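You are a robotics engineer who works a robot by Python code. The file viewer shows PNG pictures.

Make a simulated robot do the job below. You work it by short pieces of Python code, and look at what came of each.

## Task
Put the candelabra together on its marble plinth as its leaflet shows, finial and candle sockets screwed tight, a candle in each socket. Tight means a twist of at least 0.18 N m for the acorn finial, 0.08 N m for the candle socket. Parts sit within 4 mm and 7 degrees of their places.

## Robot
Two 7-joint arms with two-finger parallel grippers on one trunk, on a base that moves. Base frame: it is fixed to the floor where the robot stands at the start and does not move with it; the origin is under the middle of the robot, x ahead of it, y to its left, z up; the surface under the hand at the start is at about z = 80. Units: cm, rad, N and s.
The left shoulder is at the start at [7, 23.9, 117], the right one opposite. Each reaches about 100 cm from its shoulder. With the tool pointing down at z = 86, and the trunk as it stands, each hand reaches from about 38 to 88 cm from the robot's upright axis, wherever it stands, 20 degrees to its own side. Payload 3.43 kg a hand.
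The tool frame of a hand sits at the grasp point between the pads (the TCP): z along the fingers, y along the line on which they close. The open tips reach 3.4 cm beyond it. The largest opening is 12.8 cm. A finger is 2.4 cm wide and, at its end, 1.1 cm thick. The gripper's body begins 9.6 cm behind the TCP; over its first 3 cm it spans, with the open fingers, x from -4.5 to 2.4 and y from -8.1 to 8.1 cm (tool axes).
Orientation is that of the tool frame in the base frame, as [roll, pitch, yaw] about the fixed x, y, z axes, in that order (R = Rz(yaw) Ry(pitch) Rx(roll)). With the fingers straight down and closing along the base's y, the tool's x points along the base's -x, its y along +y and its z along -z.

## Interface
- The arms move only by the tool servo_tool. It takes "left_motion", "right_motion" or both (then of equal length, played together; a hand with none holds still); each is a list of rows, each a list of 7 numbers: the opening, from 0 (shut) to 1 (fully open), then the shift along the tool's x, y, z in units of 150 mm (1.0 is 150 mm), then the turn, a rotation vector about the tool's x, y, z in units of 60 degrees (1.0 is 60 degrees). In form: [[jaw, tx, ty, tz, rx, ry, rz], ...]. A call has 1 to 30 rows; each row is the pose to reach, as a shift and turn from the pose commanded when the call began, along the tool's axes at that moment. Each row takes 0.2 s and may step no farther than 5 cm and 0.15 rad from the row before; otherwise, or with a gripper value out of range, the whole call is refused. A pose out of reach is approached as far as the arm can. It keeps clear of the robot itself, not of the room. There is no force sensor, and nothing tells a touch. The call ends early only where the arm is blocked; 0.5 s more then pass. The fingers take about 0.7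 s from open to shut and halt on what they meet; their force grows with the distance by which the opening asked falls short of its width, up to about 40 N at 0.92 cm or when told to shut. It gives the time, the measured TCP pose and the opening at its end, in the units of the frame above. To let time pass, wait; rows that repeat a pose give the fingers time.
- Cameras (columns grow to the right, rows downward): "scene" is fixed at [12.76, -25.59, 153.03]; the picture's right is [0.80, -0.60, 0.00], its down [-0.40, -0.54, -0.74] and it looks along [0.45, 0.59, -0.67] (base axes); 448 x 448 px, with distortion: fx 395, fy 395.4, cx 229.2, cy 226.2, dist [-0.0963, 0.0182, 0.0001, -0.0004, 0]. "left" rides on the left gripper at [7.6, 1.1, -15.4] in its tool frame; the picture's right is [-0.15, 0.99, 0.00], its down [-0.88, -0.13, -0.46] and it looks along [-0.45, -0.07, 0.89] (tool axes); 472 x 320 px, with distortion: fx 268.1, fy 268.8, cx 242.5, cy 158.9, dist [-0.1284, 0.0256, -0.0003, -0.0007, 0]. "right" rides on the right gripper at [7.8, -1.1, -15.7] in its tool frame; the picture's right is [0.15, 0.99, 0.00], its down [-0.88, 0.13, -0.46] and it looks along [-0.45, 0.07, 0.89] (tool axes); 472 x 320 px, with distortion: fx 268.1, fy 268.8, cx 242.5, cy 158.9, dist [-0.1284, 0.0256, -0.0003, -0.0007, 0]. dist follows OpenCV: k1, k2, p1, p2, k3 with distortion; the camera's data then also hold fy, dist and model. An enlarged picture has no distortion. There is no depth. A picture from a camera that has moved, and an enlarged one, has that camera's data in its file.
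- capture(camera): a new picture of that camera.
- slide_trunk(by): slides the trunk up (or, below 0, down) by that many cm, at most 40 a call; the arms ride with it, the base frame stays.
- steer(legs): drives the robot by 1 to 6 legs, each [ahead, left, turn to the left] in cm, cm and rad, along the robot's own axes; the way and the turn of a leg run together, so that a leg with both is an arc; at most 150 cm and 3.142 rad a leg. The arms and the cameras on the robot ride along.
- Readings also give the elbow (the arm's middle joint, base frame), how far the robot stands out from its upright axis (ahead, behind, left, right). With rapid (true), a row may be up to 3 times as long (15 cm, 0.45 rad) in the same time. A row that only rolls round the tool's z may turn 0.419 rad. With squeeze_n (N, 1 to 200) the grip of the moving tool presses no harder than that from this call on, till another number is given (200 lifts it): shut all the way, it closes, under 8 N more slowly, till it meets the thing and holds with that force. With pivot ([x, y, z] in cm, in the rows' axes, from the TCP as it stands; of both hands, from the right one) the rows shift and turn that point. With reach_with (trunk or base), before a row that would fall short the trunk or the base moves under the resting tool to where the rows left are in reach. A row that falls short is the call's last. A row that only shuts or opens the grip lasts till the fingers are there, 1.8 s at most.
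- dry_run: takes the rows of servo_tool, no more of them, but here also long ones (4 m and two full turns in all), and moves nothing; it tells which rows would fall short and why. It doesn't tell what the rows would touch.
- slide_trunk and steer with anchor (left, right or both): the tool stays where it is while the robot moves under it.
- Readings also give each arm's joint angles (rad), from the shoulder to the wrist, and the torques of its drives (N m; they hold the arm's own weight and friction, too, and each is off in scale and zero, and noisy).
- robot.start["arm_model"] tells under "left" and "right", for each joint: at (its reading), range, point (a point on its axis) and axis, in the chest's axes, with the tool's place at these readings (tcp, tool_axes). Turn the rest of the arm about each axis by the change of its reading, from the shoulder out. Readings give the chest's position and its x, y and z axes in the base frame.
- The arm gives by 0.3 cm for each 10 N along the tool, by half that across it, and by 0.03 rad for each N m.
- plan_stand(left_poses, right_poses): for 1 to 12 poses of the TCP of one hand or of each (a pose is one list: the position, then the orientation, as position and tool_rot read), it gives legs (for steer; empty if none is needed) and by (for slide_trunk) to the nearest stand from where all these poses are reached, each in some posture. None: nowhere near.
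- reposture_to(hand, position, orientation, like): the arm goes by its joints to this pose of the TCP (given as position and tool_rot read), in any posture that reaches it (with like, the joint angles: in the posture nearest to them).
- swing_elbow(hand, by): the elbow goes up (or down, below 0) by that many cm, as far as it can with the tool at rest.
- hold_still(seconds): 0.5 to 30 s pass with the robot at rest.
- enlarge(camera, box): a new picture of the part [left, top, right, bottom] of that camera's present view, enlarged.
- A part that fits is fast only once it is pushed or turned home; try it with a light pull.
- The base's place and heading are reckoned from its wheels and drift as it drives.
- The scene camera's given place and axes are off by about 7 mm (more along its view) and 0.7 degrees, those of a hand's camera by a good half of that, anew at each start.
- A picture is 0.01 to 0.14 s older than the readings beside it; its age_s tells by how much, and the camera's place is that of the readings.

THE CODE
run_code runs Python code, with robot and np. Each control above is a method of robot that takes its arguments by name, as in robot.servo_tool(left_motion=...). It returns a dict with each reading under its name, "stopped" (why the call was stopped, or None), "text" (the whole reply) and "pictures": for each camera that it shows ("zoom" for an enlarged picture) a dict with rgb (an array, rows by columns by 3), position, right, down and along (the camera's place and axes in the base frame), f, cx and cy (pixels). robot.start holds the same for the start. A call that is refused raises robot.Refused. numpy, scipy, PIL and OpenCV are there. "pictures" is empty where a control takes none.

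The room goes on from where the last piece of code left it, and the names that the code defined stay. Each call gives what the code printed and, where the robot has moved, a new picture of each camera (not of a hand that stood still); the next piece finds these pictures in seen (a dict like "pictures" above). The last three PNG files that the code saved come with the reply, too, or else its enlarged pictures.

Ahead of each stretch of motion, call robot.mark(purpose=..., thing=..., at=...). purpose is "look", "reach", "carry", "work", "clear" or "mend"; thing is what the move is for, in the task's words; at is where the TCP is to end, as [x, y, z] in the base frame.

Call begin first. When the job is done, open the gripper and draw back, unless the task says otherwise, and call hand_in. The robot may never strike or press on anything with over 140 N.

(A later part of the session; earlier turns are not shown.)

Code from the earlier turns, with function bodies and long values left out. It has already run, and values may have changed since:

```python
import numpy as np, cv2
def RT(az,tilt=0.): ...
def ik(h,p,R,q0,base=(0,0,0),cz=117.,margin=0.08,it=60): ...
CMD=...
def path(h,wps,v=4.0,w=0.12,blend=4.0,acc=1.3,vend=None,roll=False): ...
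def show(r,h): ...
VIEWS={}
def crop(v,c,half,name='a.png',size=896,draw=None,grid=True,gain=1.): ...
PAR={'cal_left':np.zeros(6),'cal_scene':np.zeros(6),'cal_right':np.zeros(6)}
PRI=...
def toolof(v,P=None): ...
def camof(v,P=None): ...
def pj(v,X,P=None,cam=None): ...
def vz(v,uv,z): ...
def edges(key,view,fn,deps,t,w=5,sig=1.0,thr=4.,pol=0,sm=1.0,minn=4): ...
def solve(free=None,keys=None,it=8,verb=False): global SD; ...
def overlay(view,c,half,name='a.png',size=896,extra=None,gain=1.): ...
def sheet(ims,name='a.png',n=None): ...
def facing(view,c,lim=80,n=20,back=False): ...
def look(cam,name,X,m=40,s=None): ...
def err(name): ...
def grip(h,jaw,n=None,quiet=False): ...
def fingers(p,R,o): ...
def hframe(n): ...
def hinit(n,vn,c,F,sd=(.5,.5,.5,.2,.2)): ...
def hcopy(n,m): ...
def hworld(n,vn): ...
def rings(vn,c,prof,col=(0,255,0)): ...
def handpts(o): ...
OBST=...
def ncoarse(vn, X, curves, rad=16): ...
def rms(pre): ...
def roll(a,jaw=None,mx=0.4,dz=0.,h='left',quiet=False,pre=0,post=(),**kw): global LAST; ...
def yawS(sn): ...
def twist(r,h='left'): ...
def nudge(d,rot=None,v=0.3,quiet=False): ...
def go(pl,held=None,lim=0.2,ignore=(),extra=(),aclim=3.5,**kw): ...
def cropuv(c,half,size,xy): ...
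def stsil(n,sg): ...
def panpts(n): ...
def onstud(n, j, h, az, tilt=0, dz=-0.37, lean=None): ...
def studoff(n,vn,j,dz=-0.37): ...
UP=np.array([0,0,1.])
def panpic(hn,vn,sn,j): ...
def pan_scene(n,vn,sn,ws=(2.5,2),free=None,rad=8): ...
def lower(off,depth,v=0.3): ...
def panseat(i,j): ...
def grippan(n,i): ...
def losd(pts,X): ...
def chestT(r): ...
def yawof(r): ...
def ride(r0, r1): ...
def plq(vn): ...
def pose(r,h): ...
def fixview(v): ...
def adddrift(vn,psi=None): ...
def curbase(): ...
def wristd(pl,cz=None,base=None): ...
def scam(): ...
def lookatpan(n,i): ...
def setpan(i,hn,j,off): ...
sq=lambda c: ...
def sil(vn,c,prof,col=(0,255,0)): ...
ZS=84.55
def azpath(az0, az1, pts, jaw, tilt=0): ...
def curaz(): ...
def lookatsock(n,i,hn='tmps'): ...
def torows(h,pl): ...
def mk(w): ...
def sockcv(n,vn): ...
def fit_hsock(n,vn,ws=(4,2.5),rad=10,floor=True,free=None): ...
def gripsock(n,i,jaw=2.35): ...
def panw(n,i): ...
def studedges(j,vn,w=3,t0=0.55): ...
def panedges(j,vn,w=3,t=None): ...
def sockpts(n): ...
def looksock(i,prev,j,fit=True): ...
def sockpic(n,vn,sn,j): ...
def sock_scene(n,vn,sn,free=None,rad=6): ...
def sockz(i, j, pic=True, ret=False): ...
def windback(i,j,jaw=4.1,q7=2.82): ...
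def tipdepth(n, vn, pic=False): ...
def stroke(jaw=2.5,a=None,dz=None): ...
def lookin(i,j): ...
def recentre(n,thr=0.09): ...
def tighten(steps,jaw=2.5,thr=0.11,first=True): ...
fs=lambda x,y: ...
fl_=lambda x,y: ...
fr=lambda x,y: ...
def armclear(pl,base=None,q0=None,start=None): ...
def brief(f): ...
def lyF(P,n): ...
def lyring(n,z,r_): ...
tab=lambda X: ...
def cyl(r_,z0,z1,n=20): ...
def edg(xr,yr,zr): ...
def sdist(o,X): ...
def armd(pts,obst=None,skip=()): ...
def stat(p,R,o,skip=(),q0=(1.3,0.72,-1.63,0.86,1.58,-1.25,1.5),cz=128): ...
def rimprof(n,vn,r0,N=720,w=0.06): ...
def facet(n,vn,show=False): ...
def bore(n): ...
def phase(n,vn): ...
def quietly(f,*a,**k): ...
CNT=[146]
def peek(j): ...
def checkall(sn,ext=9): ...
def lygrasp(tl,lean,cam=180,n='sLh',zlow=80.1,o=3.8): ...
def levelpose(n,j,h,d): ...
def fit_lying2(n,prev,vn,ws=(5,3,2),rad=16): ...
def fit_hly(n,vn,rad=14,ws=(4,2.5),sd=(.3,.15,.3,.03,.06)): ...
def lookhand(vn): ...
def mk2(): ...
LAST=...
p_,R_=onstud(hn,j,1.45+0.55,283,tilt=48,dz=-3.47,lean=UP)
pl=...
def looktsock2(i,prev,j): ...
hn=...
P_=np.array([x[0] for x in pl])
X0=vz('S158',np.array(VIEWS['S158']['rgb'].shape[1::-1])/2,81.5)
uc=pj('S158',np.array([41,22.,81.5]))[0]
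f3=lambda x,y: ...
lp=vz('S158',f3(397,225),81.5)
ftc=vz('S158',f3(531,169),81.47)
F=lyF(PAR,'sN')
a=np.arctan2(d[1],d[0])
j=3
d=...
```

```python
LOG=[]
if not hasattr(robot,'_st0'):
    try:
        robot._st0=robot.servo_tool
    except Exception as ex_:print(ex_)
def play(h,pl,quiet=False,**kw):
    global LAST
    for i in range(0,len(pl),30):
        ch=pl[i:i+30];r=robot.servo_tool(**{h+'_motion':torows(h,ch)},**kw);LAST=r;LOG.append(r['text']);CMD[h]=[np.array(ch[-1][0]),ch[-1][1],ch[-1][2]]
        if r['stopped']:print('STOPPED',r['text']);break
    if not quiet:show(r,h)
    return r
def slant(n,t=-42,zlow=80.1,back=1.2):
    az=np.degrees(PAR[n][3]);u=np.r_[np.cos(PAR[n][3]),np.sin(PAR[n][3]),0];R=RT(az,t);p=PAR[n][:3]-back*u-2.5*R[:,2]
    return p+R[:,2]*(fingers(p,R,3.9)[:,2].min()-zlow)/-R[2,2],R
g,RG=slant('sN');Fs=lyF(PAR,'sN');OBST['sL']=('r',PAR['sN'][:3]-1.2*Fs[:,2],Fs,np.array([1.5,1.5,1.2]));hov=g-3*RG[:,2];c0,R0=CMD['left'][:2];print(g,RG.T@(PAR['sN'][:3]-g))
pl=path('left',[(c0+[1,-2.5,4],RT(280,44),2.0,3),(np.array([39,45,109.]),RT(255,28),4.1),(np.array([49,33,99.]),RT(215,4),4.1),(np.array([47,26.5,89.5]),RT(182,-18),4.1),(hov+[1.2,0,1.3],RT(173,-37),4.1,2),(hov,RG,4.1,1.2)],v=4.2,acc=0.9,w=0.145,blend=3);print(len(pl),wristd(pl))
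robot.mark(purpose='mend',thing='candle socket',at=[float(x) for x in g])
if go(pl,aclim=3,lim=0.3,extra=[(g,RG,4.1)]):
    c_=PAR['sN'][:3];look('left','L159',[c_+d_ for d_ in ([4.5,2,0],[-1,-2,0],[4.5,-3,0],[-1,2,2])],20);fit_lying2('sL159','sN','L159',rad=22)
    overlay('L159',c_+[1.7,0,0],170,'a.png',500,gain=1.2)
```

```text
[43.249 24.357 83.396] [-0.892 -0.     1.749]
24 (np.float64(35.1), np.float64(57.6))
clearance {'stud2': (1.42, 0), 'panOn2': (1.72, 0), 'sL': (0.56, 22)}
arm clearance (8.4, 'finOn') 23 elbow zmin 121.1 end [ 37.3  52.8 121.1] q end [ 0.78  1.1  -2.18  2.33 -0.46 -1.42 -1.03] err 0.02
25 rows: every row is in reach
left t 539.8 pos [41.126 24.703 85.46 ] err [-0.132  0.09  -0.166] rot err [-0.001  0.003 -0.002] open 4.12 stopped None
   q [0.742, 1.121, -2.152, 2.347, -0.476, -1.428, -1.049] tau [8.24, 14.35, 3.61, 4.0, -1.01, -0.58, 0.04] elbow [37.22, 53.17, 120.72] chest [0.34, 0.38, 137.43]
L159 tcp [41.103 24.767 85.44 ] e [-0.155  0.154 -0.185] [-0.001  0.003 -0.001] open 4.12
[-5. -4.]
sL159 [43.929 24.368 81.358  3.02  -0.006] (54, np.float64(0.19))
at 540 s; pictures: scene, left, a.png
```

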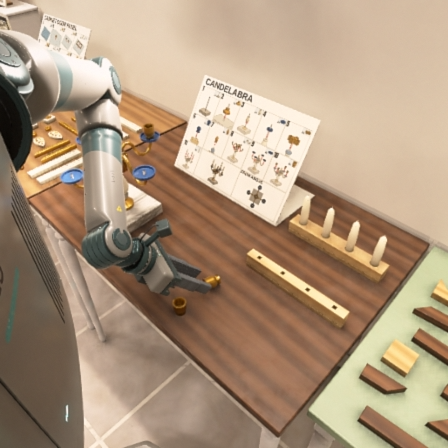

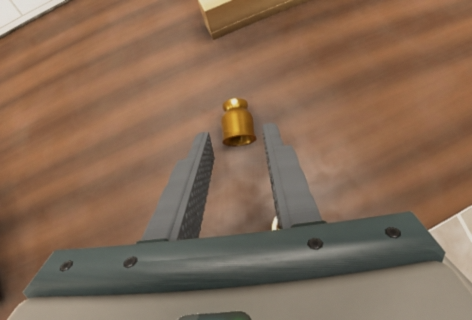

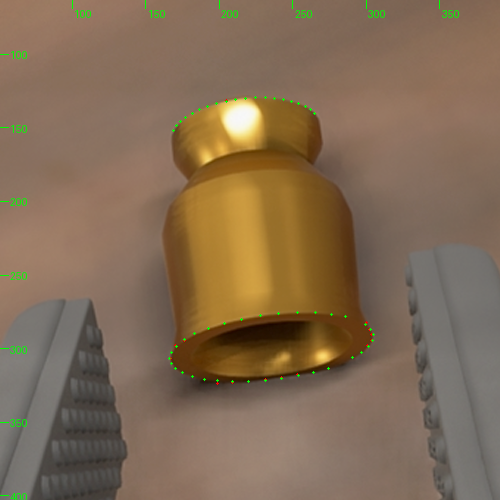

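```python
g,RG=slant('sL159',zlow=79.95,back=1.25);g=g-0.6*err('L159')[0]
pl=path('left',[(g,RG,4.1,1.0)],acc=0.5)
if go(pl,aclim=3,lim=0.1,ignore=('table',)):
    lookhand('L160');fit_lying2('sL160','sL159','L160');tp,tR=toolof(VIEWS['L160']);loc_=tR.T@(PAR['sL160'][:3]-tp);print('lip in tool',loc_)
    if abs(loc_[1])<0.4 and 1.4<loc_[2]<1.85 and -1.02<loc_[0]<-0.6:
        r=grip('left',0.);c0=CMD['left'][0].copy();OBST.pop('sL')
        play('left',path('left',[(c0+[0.6,0,2.2],None,None,0.7)],acc=0.3))
        lookhand('L161');hn='hl161';hinit(hn,'L160',PAR['sL160'][:3],lyF(PAR,'sL160'));PAR[hn][1]=0;fit_hly(hn,'L161');c,F=hworld(hn,'L161');print(hframe(hn)[:,2])
        overlay('L161',c-1.7*F[:,2],170,'a.png',500,gain=1.2)
```

```text
clearance {'sL': (0.52, 5), 'table': (-0.12, 5)}
arm clearance (7.9, 'finOn') 3 elbow zmin 120.3 end [ 37.6  52.2 120.3] q end [ 0.77  1.08 -2.13  2.25 -0.42 -1.36 -1.03] err 0.0
6 rows: every row is in reach
left t 541.3 pos [43.516 24.692 83.28 ] err [-0.059  0.362 -0.077] rot err [-0.001  0.004  0.   ] open 4.1 stopped None
   q [0.757, 1.093, -2.124, 2.26, -0.431, -1.363, -1.028] tau [9.17, 13.0, 4.63, 2.75, -0.71, -0.57, 0.01] elbow [38.22, 52.3, 120.21] chest [0.3, 0.36, 137.44]
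L160 tcp [43.446 24.704 83.287] e [-0.13   0.374 -0.07 ] [-0.002  0.004  0.003] open 4.1
[-6.  5.]
sL160 [43.857 24.498 81.364  3.02  -0.006] (52, np.float64(0.2))
lip in tool [-0.959  0.151  1.722]
left t 541.9 pos [43.537 24.652 83.28 ] err [-0.039  0.322 -0.077] rot err [0.    0.005 0.002] open 2.8 stopped None
   q [0.757, 1.093, -2.122, 2.262, -0.428, -1.365, -1.031] tau [9.02, 13.55, 4.19, 2.96, -0.8, -0.63, 0.03] elbow [38.22, 52.3, 120.21] chest [0.31, 0.36, 137.43]
left t 543.4 pos [44.178 24.51  85.42 ] err [ 0.003  0.18  -0.137] rot err [ 0.     0.005 -0.   ] open 2.8 stopped None
   q [0.787, 1.126, -2.112, 2.318, -0.401, -1.37, -1.07] tau [8.92, 13.91, 4.44, 4.15, -1.13, -0.58, 0.0] elbow [37.93, 53.06, 121.65] chest [0.35, 0.37, 137.43]
L161 tcp [44.082 24.568 85.411] e [-0.094  0.238 -0.147] [-0.001  0.005  0.001] open 2.8
hl161 [-0.903 -0.011  1.641  0.009 -0.005] (44, np.float64(0.13))
[-0.746 -0.011 -0.666]
at 543 s; pictures: scene, left, a.png
```

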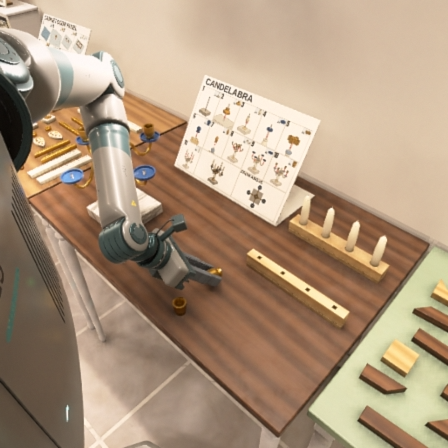

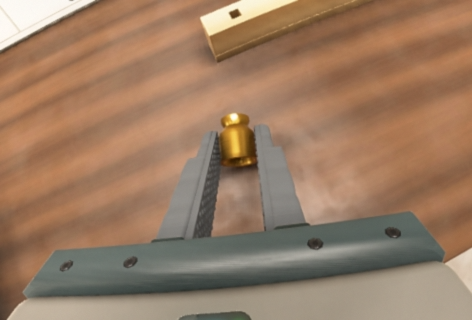

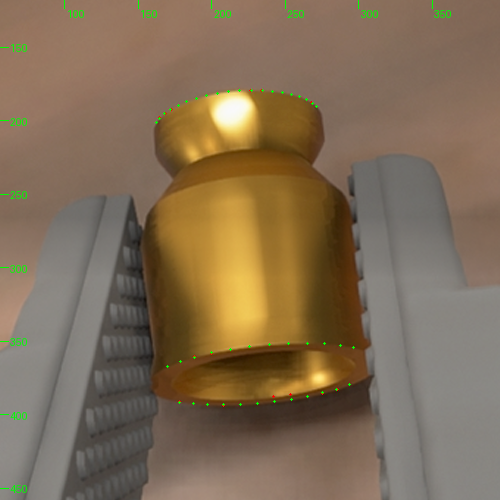

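```python
j=3;p_,R_=onstud(hn,j,1.45+0.55,205,tilt=48,dz=-3.47,lean=UP);print(p_)
pl=path('left',[(np.array([47,26.5,86.8]),RT(178,-22),None),(np.array([49.5,31,88.]),RT(190,12),None),(np.array([49,37,89.5]),R_,None)],v=1.3,acc=0.3,w=0.105,blend=2);print(len(pl),wristd(pl))
robot.mark(purpose='mend',thing='candle socket',at=[float(x) for x in p_-[0,0,1.5]])
if go(pl,sockpts(hn),aclim=3,lim=0.3) and LAST['left_opening']>2.5:
    lookhand('L162');hcopy('hl162',hn);hn='hl162';fit_hly(hn,'L162',rad=6)
    pl=path('left',[(np.array([48.5,41,98.]),R_,None,1.5),(p_+[2.2,-3.5,2.0],R_,None,1.5),(p_+[0,0,1.8],R_,None,1.2),(p_,R_,None,0.7)],acc=0.3,blend=2);print(len(pl),wristd(pl))
    if go(pl,sockpts(hn),aclim=3,lim=0.3) and LAST['left_opening']>2.5:
        hn,vn,sn=looktsock2(163,hn,j);studoff(hn,vn,j,-3.47);print(sock_scene(hn,vn,sn));off=studoff(hn,vn,j,-3.47);sockpic(hn,vn,sn,j)
```

```text
[ 44.777  48.618 104.82 ]
21 (np.float64(37.1), np.float64(64.8))
clearance {}
arm clearance (9.0, 'finOn') 0 elbow zmin 121.9 end [ 42.1  51.9 128.9] q end [ 1.2   1.14 -2.01  1.29  2.25 -1.44 -2.54] err 0.02
21 rows: every row is in reach
left t 548.5 pos [48.866 37.227 89.42 ] err [-0.134  0.227 -0.08 ] rot err [ 0.004  0.003 -0.003] open 2.8 stopped None
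   q [1.206, 1.152, -2.019, 1.321, 2.248, -1.422, -2.536] tau [15.83, 10.74, 7.39, -2.35, 0.18, -0.98, 0.08] elbow [42.63, 52.11, 129.14] chest [0.48, 0.41, 137.57]
L162 tcp [48.851 37.234 89.443] e [-0.149  0.234 -0.057] [ 0.005  0.003 -0.002] open 2.8
hl162 [-0.901 -0.002  1.652 -0.001 -0.007] (44, np.float64(0.11))
23 (np.float64(60.1), np.float64(64.7))
clearance {'panOn3': (0.59, 12), 'stud3': (0.51, 22), 'armOnb3': (1.92, 22)}
arm clearance (10.7, 'leaf') 0 elbow zmin 129.1 end [ 31.1  60.3 136. ] q end [ 1.48  1.5  -1.97  1.48  2.12 -1.78 -2.52] err 0.0
23 rows: every row is in reach
left t 554.1 pos [ 44.815  48.929 104.59 ] err [ 0.039  0.312 -0.23 ] rot err [-0.004  0.008 -0.002] open 2.8 stopped None
   q [1.417, 1.515, -1.902, 1.491, 2.11, -1.78, -2.52] tau [9.27, 5.81, 9.32, -2.49, 0.28, -0.97, 0.07] elbow [31.68, 60.32, 136.07] chest [0.52, 0.47, 137.88]
L163 tcp [ 44.719  48.965 104.595] e [-0.057  0.347 -0.225] [-0.003  0.008 -0.001] open 2.8
hs163 [-0.897 -0.     1.64  -0.002 -0.007] (44, np.float64(0.13))
[-5.  1.]
bottom - tip [-0.031  0.282  0.347] axis [ 0.013 -0.005] stud [-0. -0.] n [ 0.067 -0.077  0.012 -0.    -0.001  0.   ]
(array([-1.,  2.]), (62, np.float64(0.56)))
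bottom - tip [-0.101  0.259  0.307] axis [ 0.013 -0.005] stud [-0. -0.] n [-0.002 -0.098 -0.029 -0.001 -0.     0.   ]
at 554 s; pictures: scene, left, a.png
```

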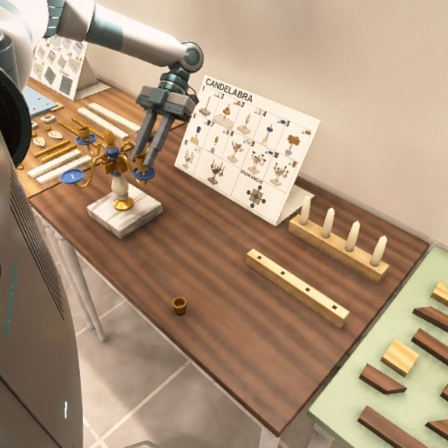

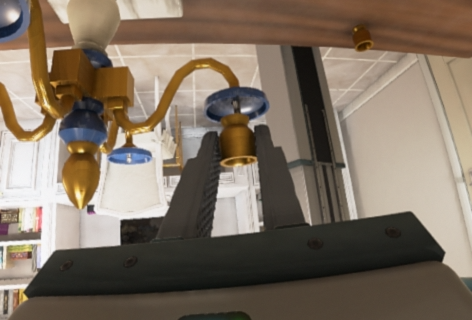

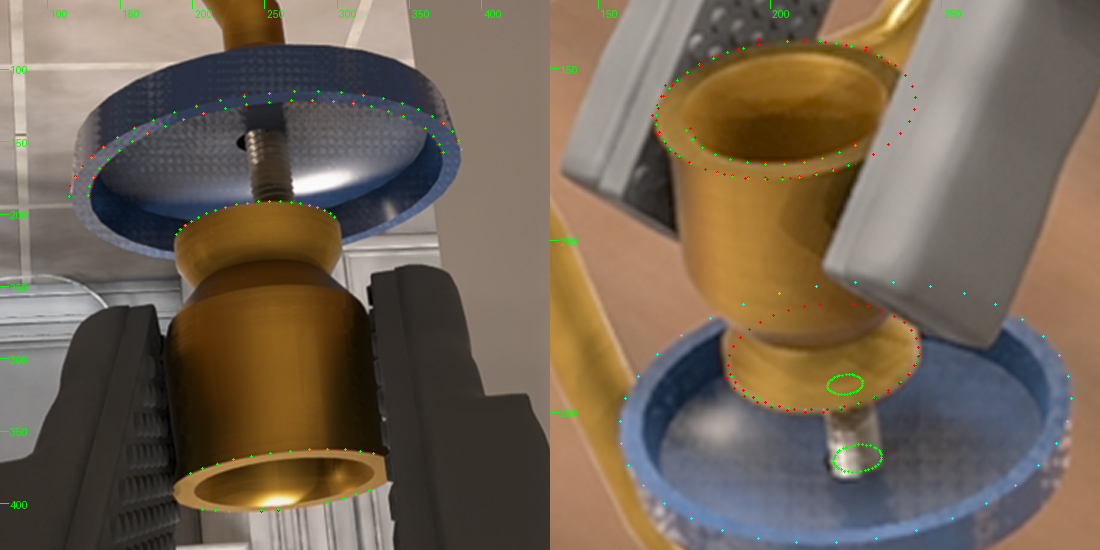

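```python
nudge(np.array([0.13,-0.23,-0.05]))
hn,vn,sn=looktsock2(164,hn,j);studoff(hn,vn,j,-3.47);print(sock_scene(hn,vn,sn));off=studoff(hn,vn,j,-3.47);sockpic(hn,vn,sn,j)
```

```text
left t 554.7 pos [ 44.809  48.619 104.65 ] err [-0.097  0.232 -0.12 ] rot err [-0.004  0.008 -0.002] open 2.8 stopped None
   q [1.417, 1.511, -1.899, 1.492, 2.11, -1.78, -2.517] tau [9.25, 5.69, 9.46, -2.99, 0.37, -0.94, 0.01] elbow [31.5, 60.43, 135.83] chest [0.52, 0.47, 137.88]
L164 tcp [ 44.851  48.69  104.672] e [-0.056  0.302 -0.098] [-0.004  0.007 -0.001] open 2.8
hs164 [-0.894  0.002  1.635 -0.001 -0.007] (44, np.float64(0.13))
[0. 2.]
bottom - tip [0.101 0.089 0.406] axis [ 0.013 -0.004] stud [-0. -0.] n [ 0.06   0.009 -0.008  0.    -0.001  0.   ]
(array([-2.,  2.]), (64, np.float64(0.53)))
bottom - tip [0.024 0.065 0.363] axis [ 0.013 -0.004] stud [-0. -0.] n [-0.017 -0.013 -0.052 -0.001 -0.     0.   ]
at 555 s; pictures: scene, a.png
```

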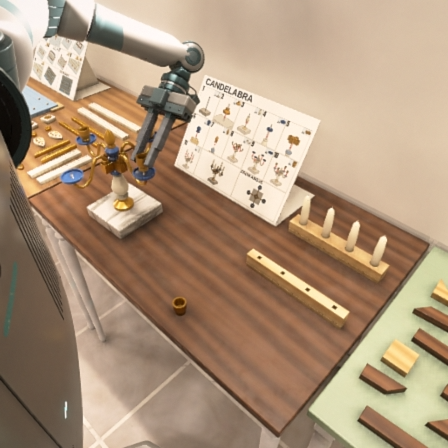

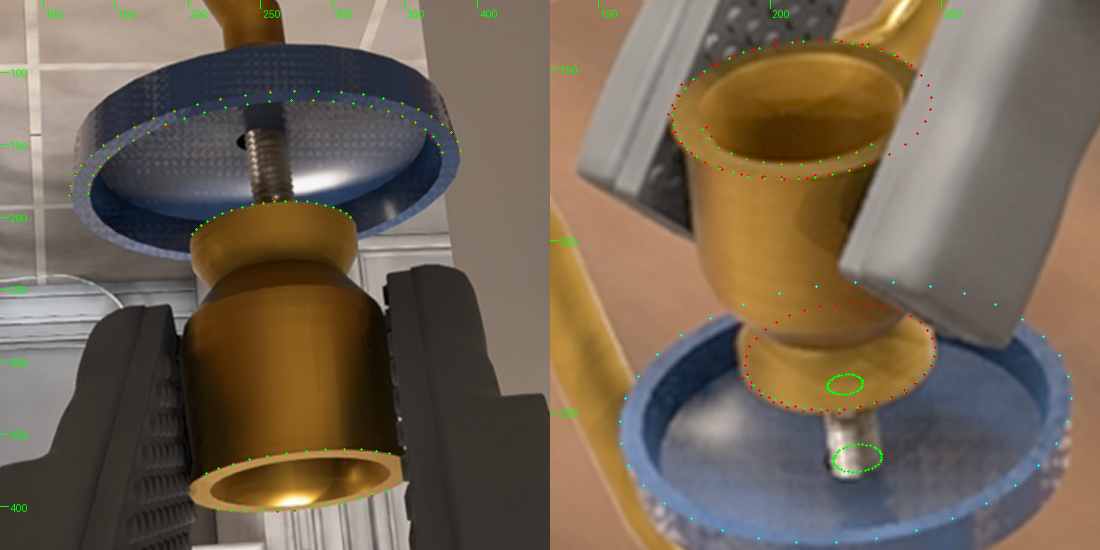

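```python
robot.mark(purpose='work',thing='candle socket',at=[43.1,47.85,103.8])
c0=CMD['left'][0].copy()
play('left',path('left',[(c0+[0.01,-0.03,-0.3],None,None,0.25),(c0+[0.01,-0.03,-1.08],None,None,0.25)],acc=0.3,blend=0.05))
hn,vn,sn=looktsock2(165,hn,j);print(sock_scene(hn,vn,sn));off=studoff(hn,vn,j,-3.47);sockpic(hn,vn,sn,j)
```

```text
left t 556.3 pos [ 44.849  48.65  103.64 ] err [-0.068  0.292 -0.05 ] rot err [-0.004  0.008 -0.001] open 2.8 stopped None
   q [1.396, 1.501, -1.908, 1.48, 2.114, -1.756, -2.529] tau [10.03, 6.43, 8.77, -2.46, -0.3, -0.92, -0.04] elbow [32.15, 60.1, 135.64] chest [0.52, 0.47, 137.89]
L165 tcp [ 44.865  48.72  103.606] e [-0.051  0.362 -0.084] [-0.002  0.008 -0.001] open 2.8
hs165 [-0.986 -0.033  1.808 -0.005 -0.009] (44, np.float64(0.51))
[-5.  4.]
(array([ 0., -1.]), (49, np.float64(0.56)))
bottom - tip [-0.036  0.023 -0.722] axis [ 0.018 -0.009] stud [-0. -0.] n [ 0.113 -0.057 -0.024  0.    -0.     0.   ]
at 556 s; pictures: scene, left, a.png
```

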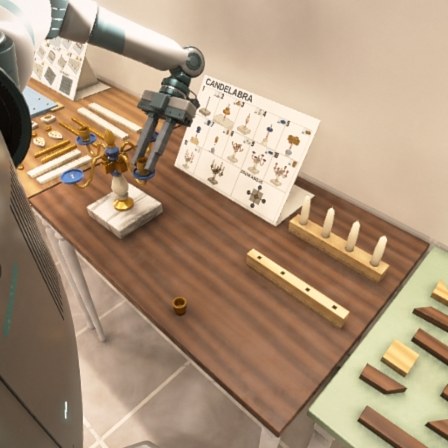

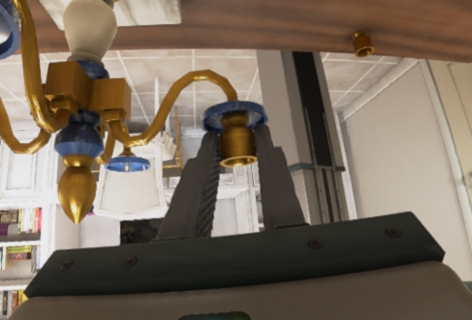

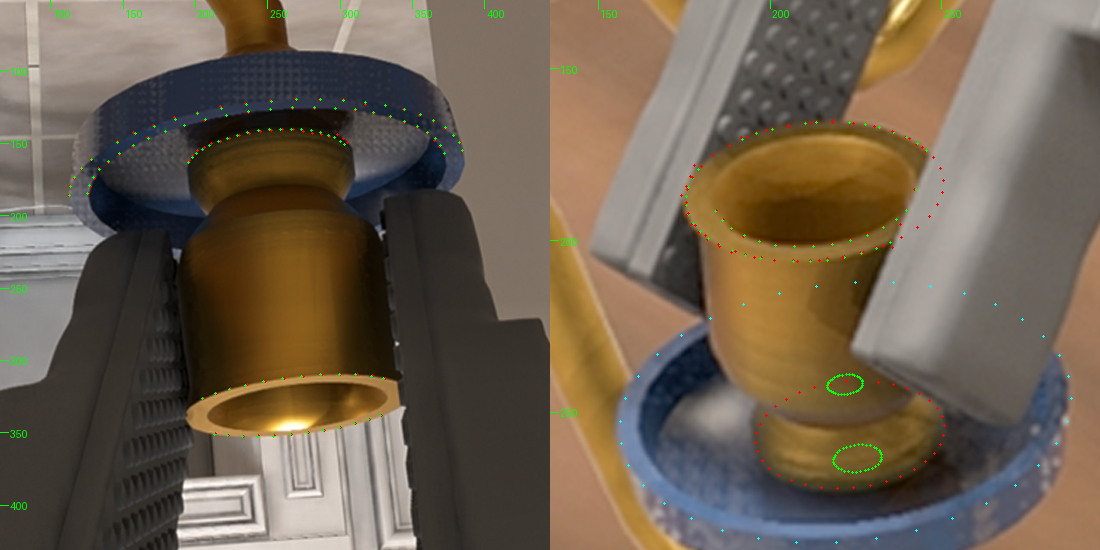

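```python
grip('left',4.4,quiet=True)
c0,R0=CMD['left'][:2];q=PAR['st3'][:3];p1=np.array([q[0]-0.02,q[1]-0.12,104.2]);az0=curaz()
topc=c0+R0@np.array([-0.9,0,1.64]);wp=[]
for f in (0.2,0.4,0.6,0.8,1):
    R=RT(az0+70*f,48*(1-f));loc_=np.array([-0.9,0,1.64])*(1-f)+np.array([0,0,0.95])*f;wp.append((topc+(p1-[0,0,0.95]-topc)*f-R@loc_,R,4.4))
pl=path('left',wp,w=0.145,acc=0.9,blend=0.05);print(len(pl))
OBST['sockOn3']=('c',q[0],q[1],1.5,99.5,103.2)
if go(pl,lim=0.1,ignore=('stud3',)):
    hn,vn=windback(166,3,jaw=4.4);im=tipdepth(hn,vn,True);sheet([im,overlay(vn,q+[0,0,3],170,None,350)])
```

```text
15
clearance {'armOn3': (1.87, 2), 'armOnb3': (1.56, 1), 'stud3': (0.87, 0), 'panOn3': (0.41, 1), 'sockOn3': (0.4, 1)}
arm clearance (14.1, 'sockOn0') 0 elbow zmin 135.9 end [ 15.9  64.1 139.4] q end [ 1.38  1.88 -1.76  2.21  1.39 -1.24 -0.83] err 0.02
15 rows: every row is in reach
left t 560.6 pos [ 43.094  48.209 104.14 ] err [-0.001  0.468 -0.06 ] rot err [0.001 0.004 0.002] open 4.38 stopped None
   q [1.447, 1.908, -1.785, 2.224, 1.4, -1.283, -0.846] tau [0.74, 5.5, 9.44, -1.62, -0.24, -0.19, 0.0] elbow [15.47, 64.47, 138.22] chest [0.37, 0.54, 137.26]
L166 tcp [ 43.098  47.953 104.227] e [0.002 0.213 0.027] [-0.005  0.005  0.003] open 4.38
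hs166 [0.185 0.009 1.087 0.013 0.006] (58, np.float64(0.15))
hs166 [0.179 0.008 1.101 0.014 0.01 ] (90, np.float64(0.16))
tip under floor 0.525 (contrast 112) -> gap about 0.315
at 564 s; pictures: scene, left, a.png
```

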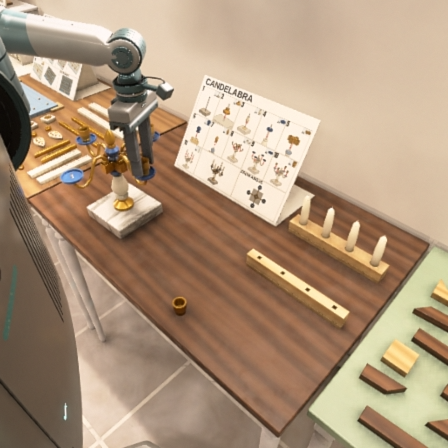

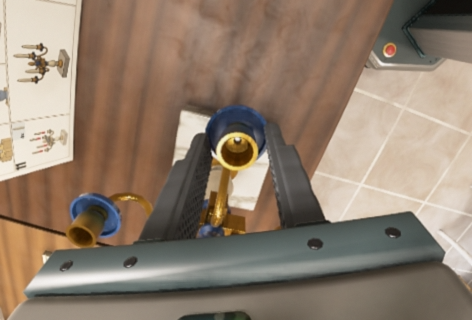

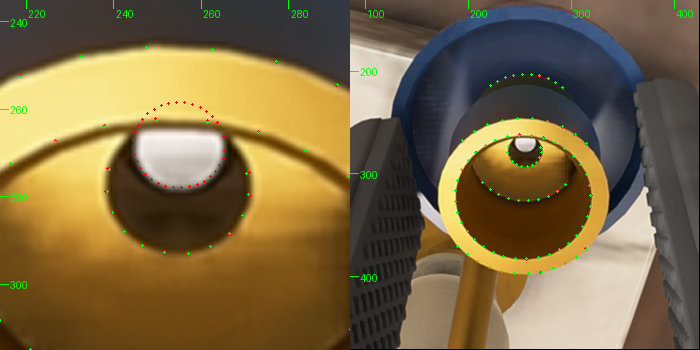

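```python
nudge(CMD['left'][1]@np.array([0.15,0,0.1]),quiet=True)
ims=[];stroke(2.45,dz=0.16)
hn,vn=windback(167,3);ims.append(tipdepth(hn,vn,True));recentre(hn,0.15);stroke(2.45)
hn,vn=windback(168,3);ims.append(tipdepth(hn,vn,True));recentre(hn,0.15);stroke(2.45,dz=0.06)
hn,vn=windback(169,3,q7=1.6);ims.append(tipdepth(hn,vn,True));sheet(ims)
```

```text
twist (-0.02, 0.0042, 2.85, -2.827) z err 0.15
L167 tcp [ 43.078  47.917 104.049] e [-0.105  0.298  0.109] [-0.005  0.004  0.008] open 4.12
hs167 [0.113 0.018 0.976 0.014 0.   ] (58, np.float64(0.14))
hs167 [0.106 0.017 0.992 0.015 0.001] (90, np.float64(0.21))
tip under floor 0.435 (contrast 107) -> gap about 0.225
twist (0.0, 0.0022, 2.85, -2.829) z err 0.09
L168 tcp [ 43.14   47.825 103.778] e [-0.043  0.206 -0.072] [-0.003  0.005  0.   ] open 4.12
hs168 [ 0.014 -0.036  0.868  0.015 -0.003] (58, np.float64(0.14))
hs168 [ 0.009 -0.037  0.878  0.017 -0.003] (90, np.float64(0.2))
tip under floor 0.345 (contrast 115) -> gap about 0.135
twist (-0.03, 0.0032, 2.85, -2.826) z err -0.02
L169 tcp [ 43.054  47.764 103.777] e [-0.129  0.145 -0.013] [-0.001  0.005  0.002] open 4.14
hs169 [ 0.007 -0.047  0.92   0.012  0.006] (58, np.float64(0.22))
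hs169 [-0.    -0.049  0.938  0.017  0.006] (89, np.float64(0.24))
tip under floor 0.255 (contrast 94) -> gap about 0.045
at 590 s; pictures: scene, left, a.png
```

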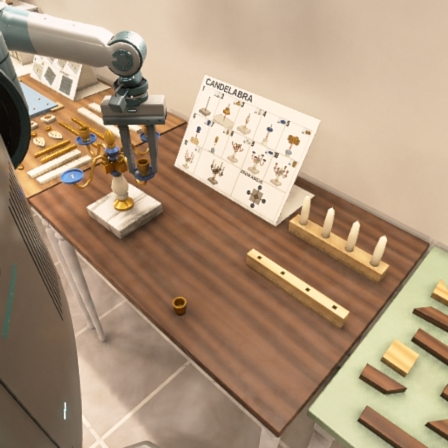

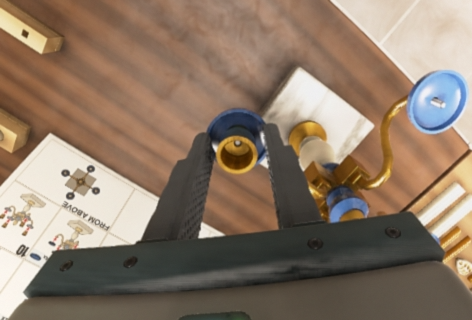

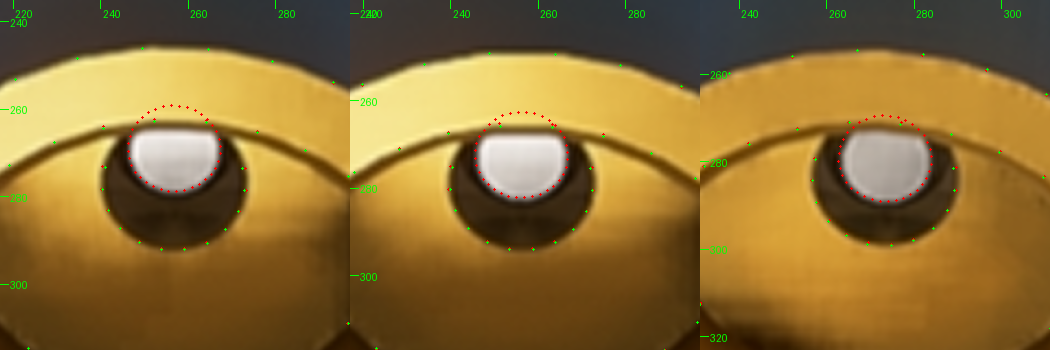

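```python
CNT[0]=170
def finish(j,steps,thr=0.14):
    r=grip('left',0.,quiet=True);print('closed',twist(r));n0=peek(j);n=n0
    for a in steps:
        if LAST['left_joint angles'][6]-a<-2.9:print('end of wrist');break
        r=roll(a,0.,quiet=True);t=twist(r);print(a,t);n=peek(j)
        if t[0]<-thr or abs(PAR[n][0]-PAR[n0][0])>0.3 or r['stopped']:break
    return n0,n
n0,n1=finish(3,[1.1,0.4,0.35,0.35,0.3,0.3,0.3,0.3,0.3,0.3])
sheet([tipdepth(n1,'L'+n1[2:],True)])
```

```text
closed (0.01, -0.002, 2.84, 1.588)
    hs170 [-0.012 -0.014  0.945] facet (np.float64(2.6), -0.44)
1.1 (0.0, 0.0012, 2.84, 0.496)
    hs171 [-0.002 -0.014  0.919] facet (np.float64(2.4), -0.55)
0.4 (-0.03, -0.0068, 2.84, 0.103)
    hs172 [-0.031 -0.013  0.946] facet (np.float64(2.8), -0.05)
0.35 (-0.19, -0.0098, 2.84, -0.244)
    hs173 [-0.038 -0.013  0.94 ] facet (np.float64(2.7), -0.2)
hs173 [-0.038 -0.013  0.94   0.02   0.014] (90, np.float64(0.32))
tip under floor 0.220 (contrast 111) -> gap about 0.010
at 593 s; pictures: scene, left, a.png
```

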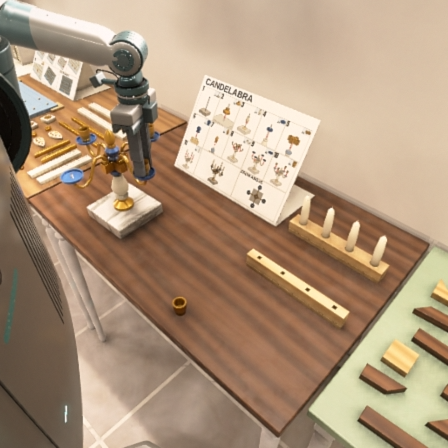

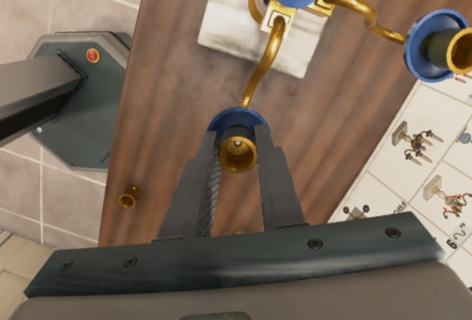

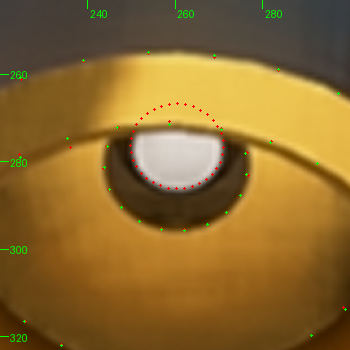

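```python
r=roll(0.1,0.,quiet=True);print(twist(r));peek(3)
robot.mark(purpose='clear',thing='candle socket',at=[43.1,47.85,103.8])
r=grip('left',4.6);OBST['sockOn3']=('c',PAR['st3'][0],PAR['st3'][1],1.55,99,102.8)
checkall('S175');print(curaz())
```

```text
(-0.23, -0.0038, 2.75, -0.354)
    hs174 [ 0.07  -0.005  0.944] facet (np.float64(2.0), 2.93)
left t 594.7 pos [ 43.108  47.899 103.86 ] err [-0.075  0.28   0.07 ] rot err [-0.004  0.005  0.007] open 4.57 stopped None
   q [1.487, 1.901, -1.826, 2.22, 1.393, -1.292, -0.354] tau [0.62, 4.32, 9.58, -0.7, -0.33, -0.26, -0.05] elbow [15.91, 64.03, 137.48] chest [0.43, 0.39, 137.3]
plinth shift px [[-0.20000000298023224, -0.0], [-0.4000000059604645, -0.0], [-0.4000000059604645, -0.20000000298023224]]
303.3691153455001
at 595 s; pictures: scene, left, a.png
```

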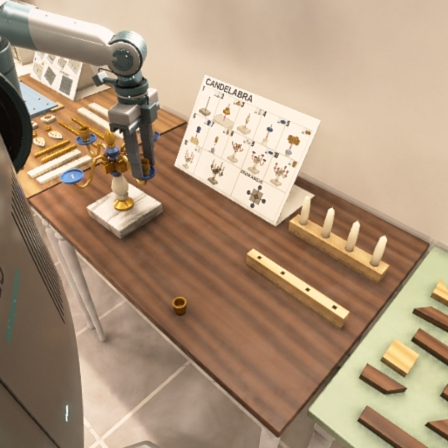

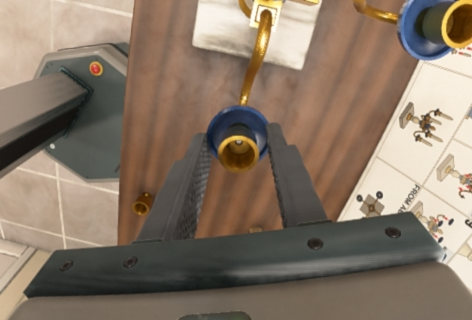

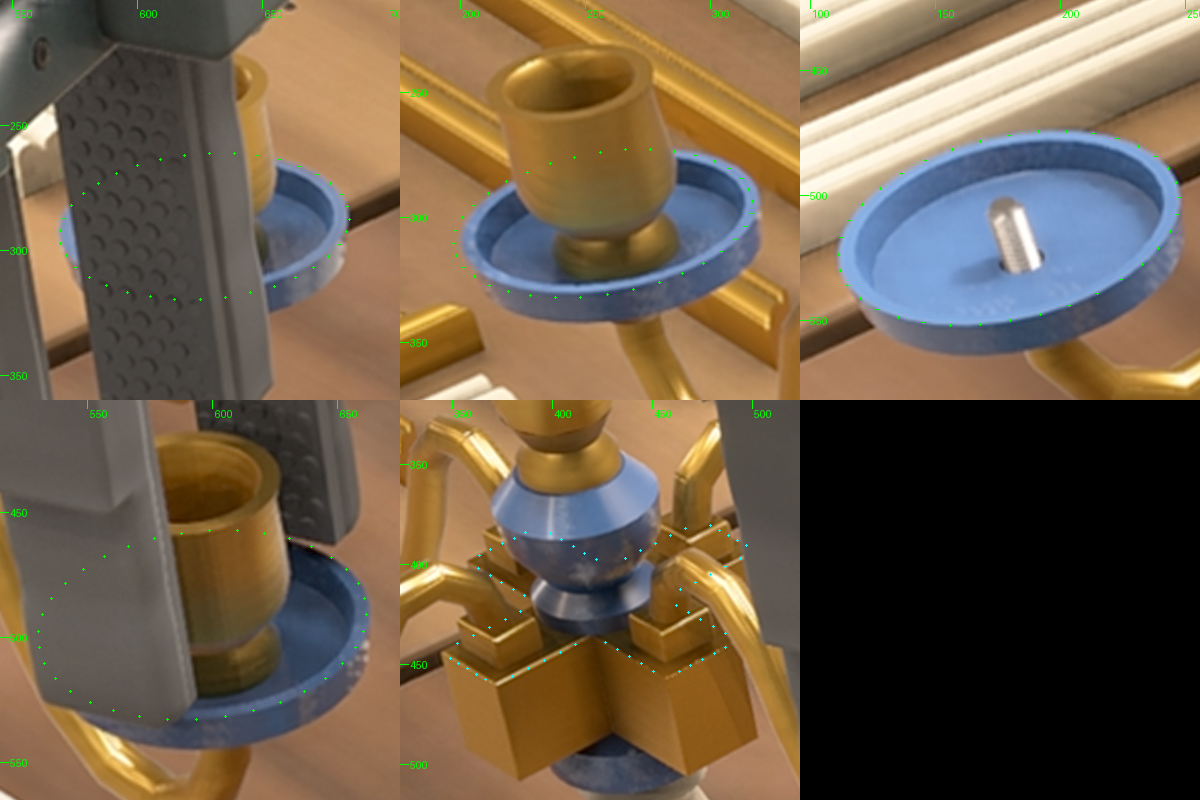

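```python
g=np.r_[PAR['sA'][:2]+[0.08,-0.15],ZS-0.05];R=RT(10,0);c0,R0=CMD['left'][:2]
pl=path('left',[(c0+[0,0,3.6],R0,4.7,2.0),(np.array([44,39,106.]),RT(320,0),4.8),(np.array([42,29,95.]),RT(352,0),4.8),(g+[1.3,0.6,6],R,4.8,2.6),(g+[0,0,3.3],R,4.8,1.6),(g,R,4.8,1.1)],acc=0.9,w=0.148,blend=2.2);print(len(pl),wristd(pl))
robot.mark(purpose='reach',thing='candle socket',at=[float(x) for x in g])
if go(pl,aclim=3,lim=0.4,ignore=('table',)):
    vn=lookatsock('sA',176);overlay(vn,PAR['sA']-[0,0,1],150,'a.png',450)
```

```text
20 (np.float64(32.9), np.float64(40.6))
clearance {'stud3': (1.19, 0), 'panOn3': (0.49, 0), 'sockOn3': (0.63, 2), 'sA': (0.7, 19), 'table': (0.95, 19)}
arm clearance (11.6, 'finOn') 19 elbow zmin 124.3 end [ 41.2  51.2 124.3] q end [ 1.    1.09 -2.04  2.34  0.63 -1.15  2.  ] err 0.02
20 rows: every row is in reach
left t 599.8 pos [35.626 22.127 84.68 ] err [-0.072  0.112  0.18 ] rot err [-0.004  0.001 -0.002] open 4.7 stopped None
   q [1.011, 1.098, -2.061, 2.356, 0.609, -1.148, 2.009] tau [10.88, 10.53, 5.68, 3.29, -0.24, -0.16, 0.0] elbow [41.87, 51.39, 124.38] chest [0.37, 0.29, 137.41]
L176 tcp [35.637 22.225 84.597] e [-0.062  0.21   0.097] [-0.004  0.003 -0.002] open 4.7
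tmps [-0.091 -0.126  1.163 -0.     0.002] (58, np.float64(0.33))
[35.745 22.112 83.434] [35.619 22.165 83.512]
at 600 s; pictures: scene, left, a.png
```

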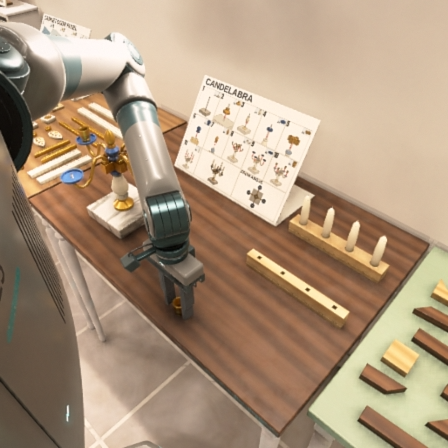

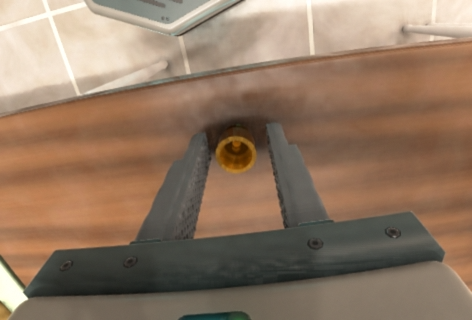

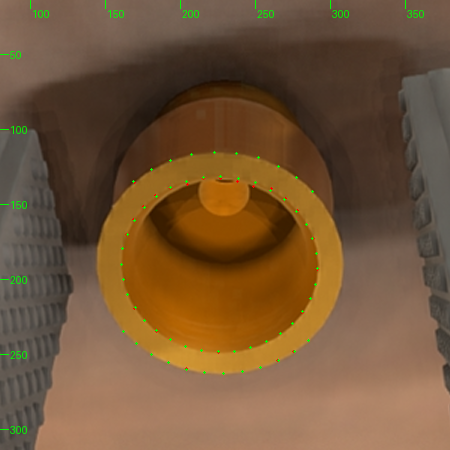

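```python
c0,R0=CMD['left'][:2];p=c0+R0@np.array([-0.07,-0.08,0.3]);play('left',[(p,R0,4.7),(p,R0,4.0)],quiet=True)
PAR['tmps'][:3]-=[-0.07,-0.08,0.3];hn,vn=gripsock('sA',177,0.)
j=2;p_,R_=onstud(hn,j,1.45+0.55,95,dz=-3.47,lean=UP);c0,R0=CMD['left'][:2];print(p_)
robot.mark(purpose='carry',thing='candle socket',at=[float(x) for x in p_-[0,0,1.5]])
pl=path('left',[(c0+[0.3,0.1,1.5],R0,None,0.6),(np.array([40.5,27.5,87.5]),RT(22,0),None,1.5),(np.array([42,33.5,93.]),RT(42,0),None,1.5)],acc=0.3,w=0.1,blend=2);print(len(pl),wristd(pl))
if go(pl,sockpts(hn),aclim=3,lim=0.4,ignore=('table',)) and LAST['left_opening']>2.5:
    lookhand('L178');hcopy('hs178',hn);hn='hs178';fit_hsock(hn,'L178',rad=6)
    pl=path('left',[(np.array([39.5,41.5,101.]),RT(62,0),None,1.8),(np.array([33.5,50,106.8]),RT(84,0),None,1.8),(p_+[0.4,-0.6,1.7],R_,None,1.3),(p_,R_,None,0.7)],acc=0.3,w=0.1,blend=2.5);print(len(pl),wristd(pl))
    if go(pl,sockpts(hn),aclim=3,lim=0.3) and LAST['left_opening']>2.5:
        hn,vn,sn=looksock(179,hn,j);studoff(hn,vn,j,-3.47);print(sock_scene(hn,vn,sn));off=studoff(hn,vn,j,-3.47);sockpic(hn,vn,sn,j)
```

```text
left t 601.2 pos [35.664 22.328 84.26 ] err [-0.118  0.379  0.06 ] rot err [-0.001  0.006 -0.004] open 2.8 stopped None
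   q [1.005, 1.094, -2.061, 2.347, 0.609, -1.145, 2.007] tau [11.7, 10.86, 5.83, 3.62, -0.27, -0.21, 0.0] elbow [41.72, 50.96, 124.31] chest [0.37, 0.29, 137.41]
L177 tcp [35.662 22.382 84.323] e [-0.12   0.433  0.123] [-0.001  0.005 -0.002] open 2.8
hs177 [-0.103 -0.016  0.842  0.002  0.001] (90, np.float64(0.47))
[ 28.687  56.715 105.254]
18 (np.float64(36.0), np.float64(37.8))
clearance {'table': (-0.2, 0)}
arm clearance (11.8, 'sockOn3') 0 elbow zmin 124.4 end [ 30.9  60.2 134.2] q end [ 1.21  1.49 -1.95  2.32  1.   -1.07  2.  ] err 0.01
18 rows: every row is in reach
left t 605.2 pos [42.037 33.795 92.88 ] err [ 0.037  0.295 -0.12 ] rot err [-0.002  0.003 -0.   ] open 2.8 stopped None
   q [1.185, 1.501, -1.932, 2.33, 0.986, -1.077, 2.009] tau [8.03, 10.31, 7.74, 1.09, -0.21, -0.19, 0.01] elbow [31.2, 60.4, 134.13] chest [0.39, 0.25, 137.43]
L178 tcp [42.06  33.759 92.84 ] e [ 0.06   0.259 -0.16 ] [-0.002  0.004  0.001] open 2.8
hs178 [-0.077 -0.006  0.794 -0.001  0.003] (89, np.float64(0.28))
27 (np.float64(34.9), np.float64(39.5))
clearance {'panOn3': (1.38, 12), 'stud2': (0.58, 26), 'panOn2': (0.88, 26), 'armOnb2': (1.99, 26)}
arm clearance (13.9, 'sockOn3') 0 elbow zmin 134.2 end [ -1.6  60.8 143.6] q end [ 1.31  2.31 -1.81  2.25  1.44 -1.12  1.9 ] err 0.01
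27 rows: every row is in reach
left t 610.9 pos [ 28.628  56.926 105.08 ] err [-0.058  0.211 -0.174] rot err [-0.002  0.007  0.002] open 2.8 stopped None
   q [1.316, 2.323, -1.803, 2.255, 1.442, -1.134, 1.887] tau [-7.6, 7.14, 9.04, -2.07, -0.35, -0.19, 0.03] elbow [-1.27, 61.0, 143.48] chest [0.28, 0.51, 137.3]
L179 tcp [ 28.635  56.971 105.135] e [-0.051  0.255 -0.12 ] [-0.002  0.004  0.002] open 2.8
hs179 [-0.079 -0.007  0.798 -0.     0.005] (90, np.float64(0.2))
[1. 1.]
bottom - tip [-0.057  0.176  0.477] axis [0.002 0.007] stud [-0.001  0.001] n [ 0.012 -0.03   0.002 -0.    -0.    -0.   ]
(array([-1., -1.]), (65, np.float64(0.22)))
bottom - tip [-0.065  0.158  0.552] axis [0.001 0.007] stud [-0.001  0.001] n [ 0.002 -0.046  0.077 -0.001 -0.001  0.   ]
at 611 s; pictures: scene, left, a.png
```

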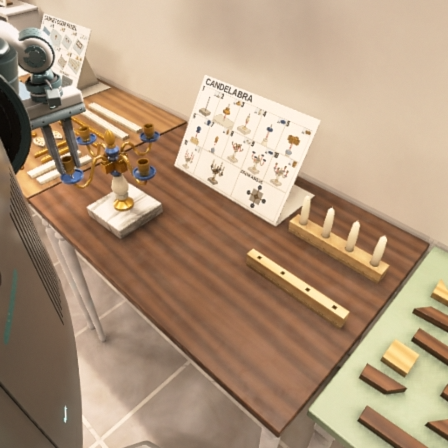

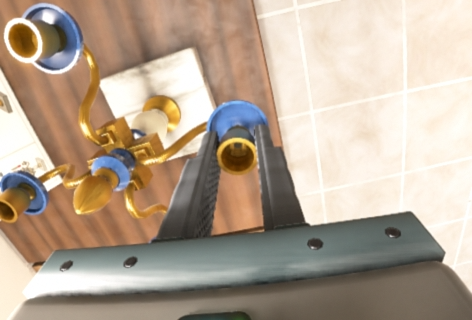

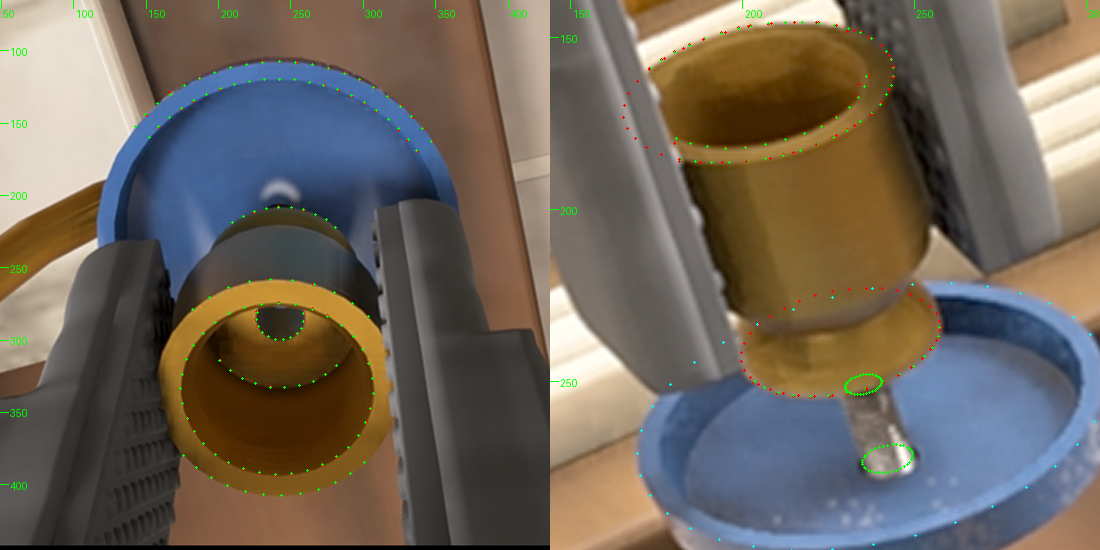

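```python
robot.mark(purpose='work',thing='candle socket',at=[28.7,56.8,103.7])
lower(np.array([-0.05,0.15,0.55]),0.70,v=0.25)
hn,vn,sn=looksock(180,hn,j);print(sock_scene(hn,vn,sn));off=studoff(hn,vn,j,-3.47);im=tipdepth(hn,vn,True);sockpic(hn,vn,sn,j);sheet([im],'b.png')
```

```text
left t 612.8 pos [ 28.73   56.807 104.04 ] err [-0.007  0.242  0.036] rot err [-0.     0.005  0.002] open 2.8 stopped None
   q [1.321, 2.307, -1.838, 2.253, 1.412, -1.11, 1.908] tau [-6.98, 7.76, 9.32, -1.32, -0.37, 0.03, 0.02] elbow [-0.78, 61.29, 142.89] chest [0.24, 0.49, 137.3]
L180 tcp [ 28.721  56.82  103.976] e [-0.016  0.255 -0.028] [-0.001  0.004  0.003] open 2.8
hs180 [-0.07  -0.002  0.789 -0.005 -0.   ] (90, np.float64(0.23))
[-1. 11.]
(array([-1., -4.]), (51, np.float64(0.29)))
bottom - tip [-0.005 -0.191 -0.515] axis [-0.004  0.002] stud [-0.001  0.001] n [-0.039 -0.254  0.16  -0.001  0.     0.   ]
hs180 [-0.067 -0.001  0.783 -0.005 -0.   ] (140, np.float64(0.22))
tip under floor 0.525 (contrast 79) -> gap about 0.315
at 613 s; pictures: scene, left, a.png, b.png
```

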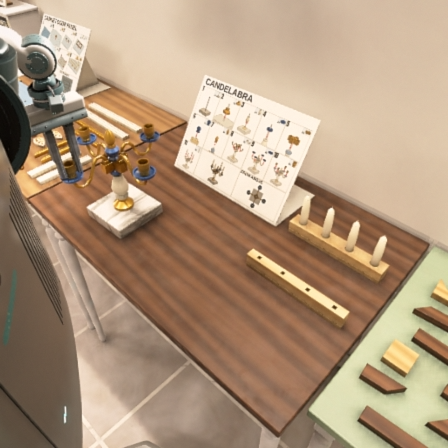

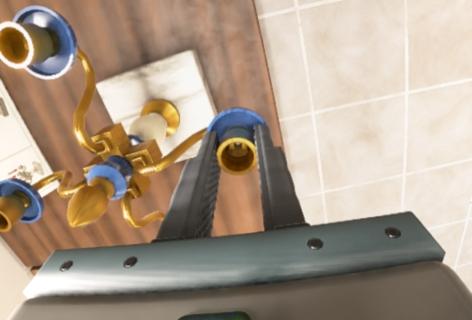

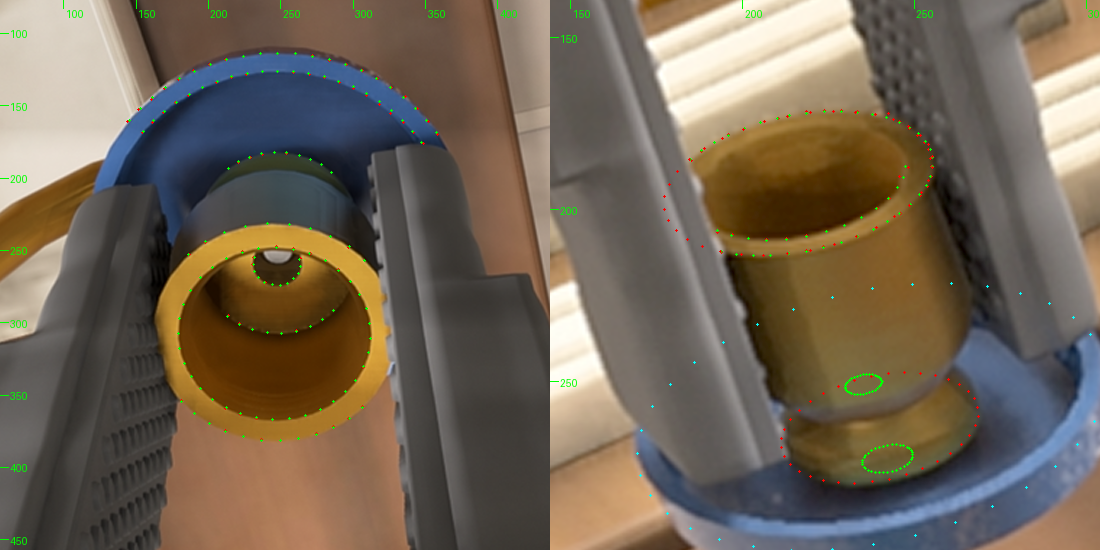

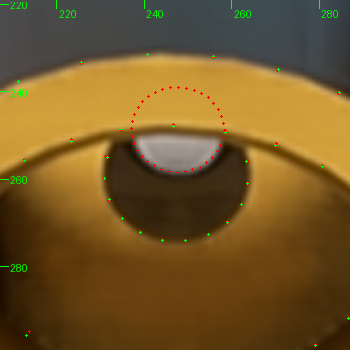

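```python
ims=[];stroke(2.45,dz=0.13)
hn,vn=windback(181,2);ims.append(tipdepth(hn,vn,True));recentre(hn,0.15);stroke(2.45,dz=0.04)
hn,vn=windback(182,2);ims.append(tipdepth(hn,vn,True));recentre(hn,0.15);stroke(2.45,dz=0.03)
hn,vn=windback(183,2,q7=1.9);ims.append(tipdepth(hn,vn,True));sheet(ims)
```

```text
twist (0.0, -0.0013, 2.84, -2.803) z err 0.06
L181 tcp [ 28.767  56.903 103.839] e [ 0.03   0.339 -0.036] [-0.001  0.003  0.007] open 4.14
hs181 [-0.186  0.022  0.787 -0.01  -0.027] (58, np.float64(0.34))
hs181 [-0.189  0.021  0.794 -0.012 -0.026] (90, np.float64(0.29))
tip under floor 0.445 (contrast 31) -> gap about 0.235
recentre [-0.133  0.074 -0.001]
twist (-0.03, 0.0017, 2.84, -2.782) z err -0.13
L182 tcp [ 28.626  57.022 103.862] e [0.021 0.383 0.029] [-0.002  0.004 -0.001] open 4.12
hs182 [ 0.012  0.055  0.925 -0.008 -0.025] (58, np.float64(0.36))
hs182 [ 0.011  0.055  0.926 -0.009 -0.026] (90, np.float64(0.28))
tip under floor 0.365 (contrast 36) -> gap about 0.155
twist (0.0, 0.0017, 2.84, -2.779) z err -0.02
L183 tcp [ 28.558  56.972 103.721] e [-0.046  0.333 -0.082] [-0.     0.004  0.006] open 4.15
hs183 [ 0.001 -0.06   0.909 -0.014 -0.015] (58, np.float64(0.21))
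hs183 [-0.006 -0.06   0.926 -0.012 -0.022] (89, np.float64(0.25))
tip under floor 0.270 (contrast 94) -> gap about 0.060
at 639 s; pictures: scene, left, a.png
```

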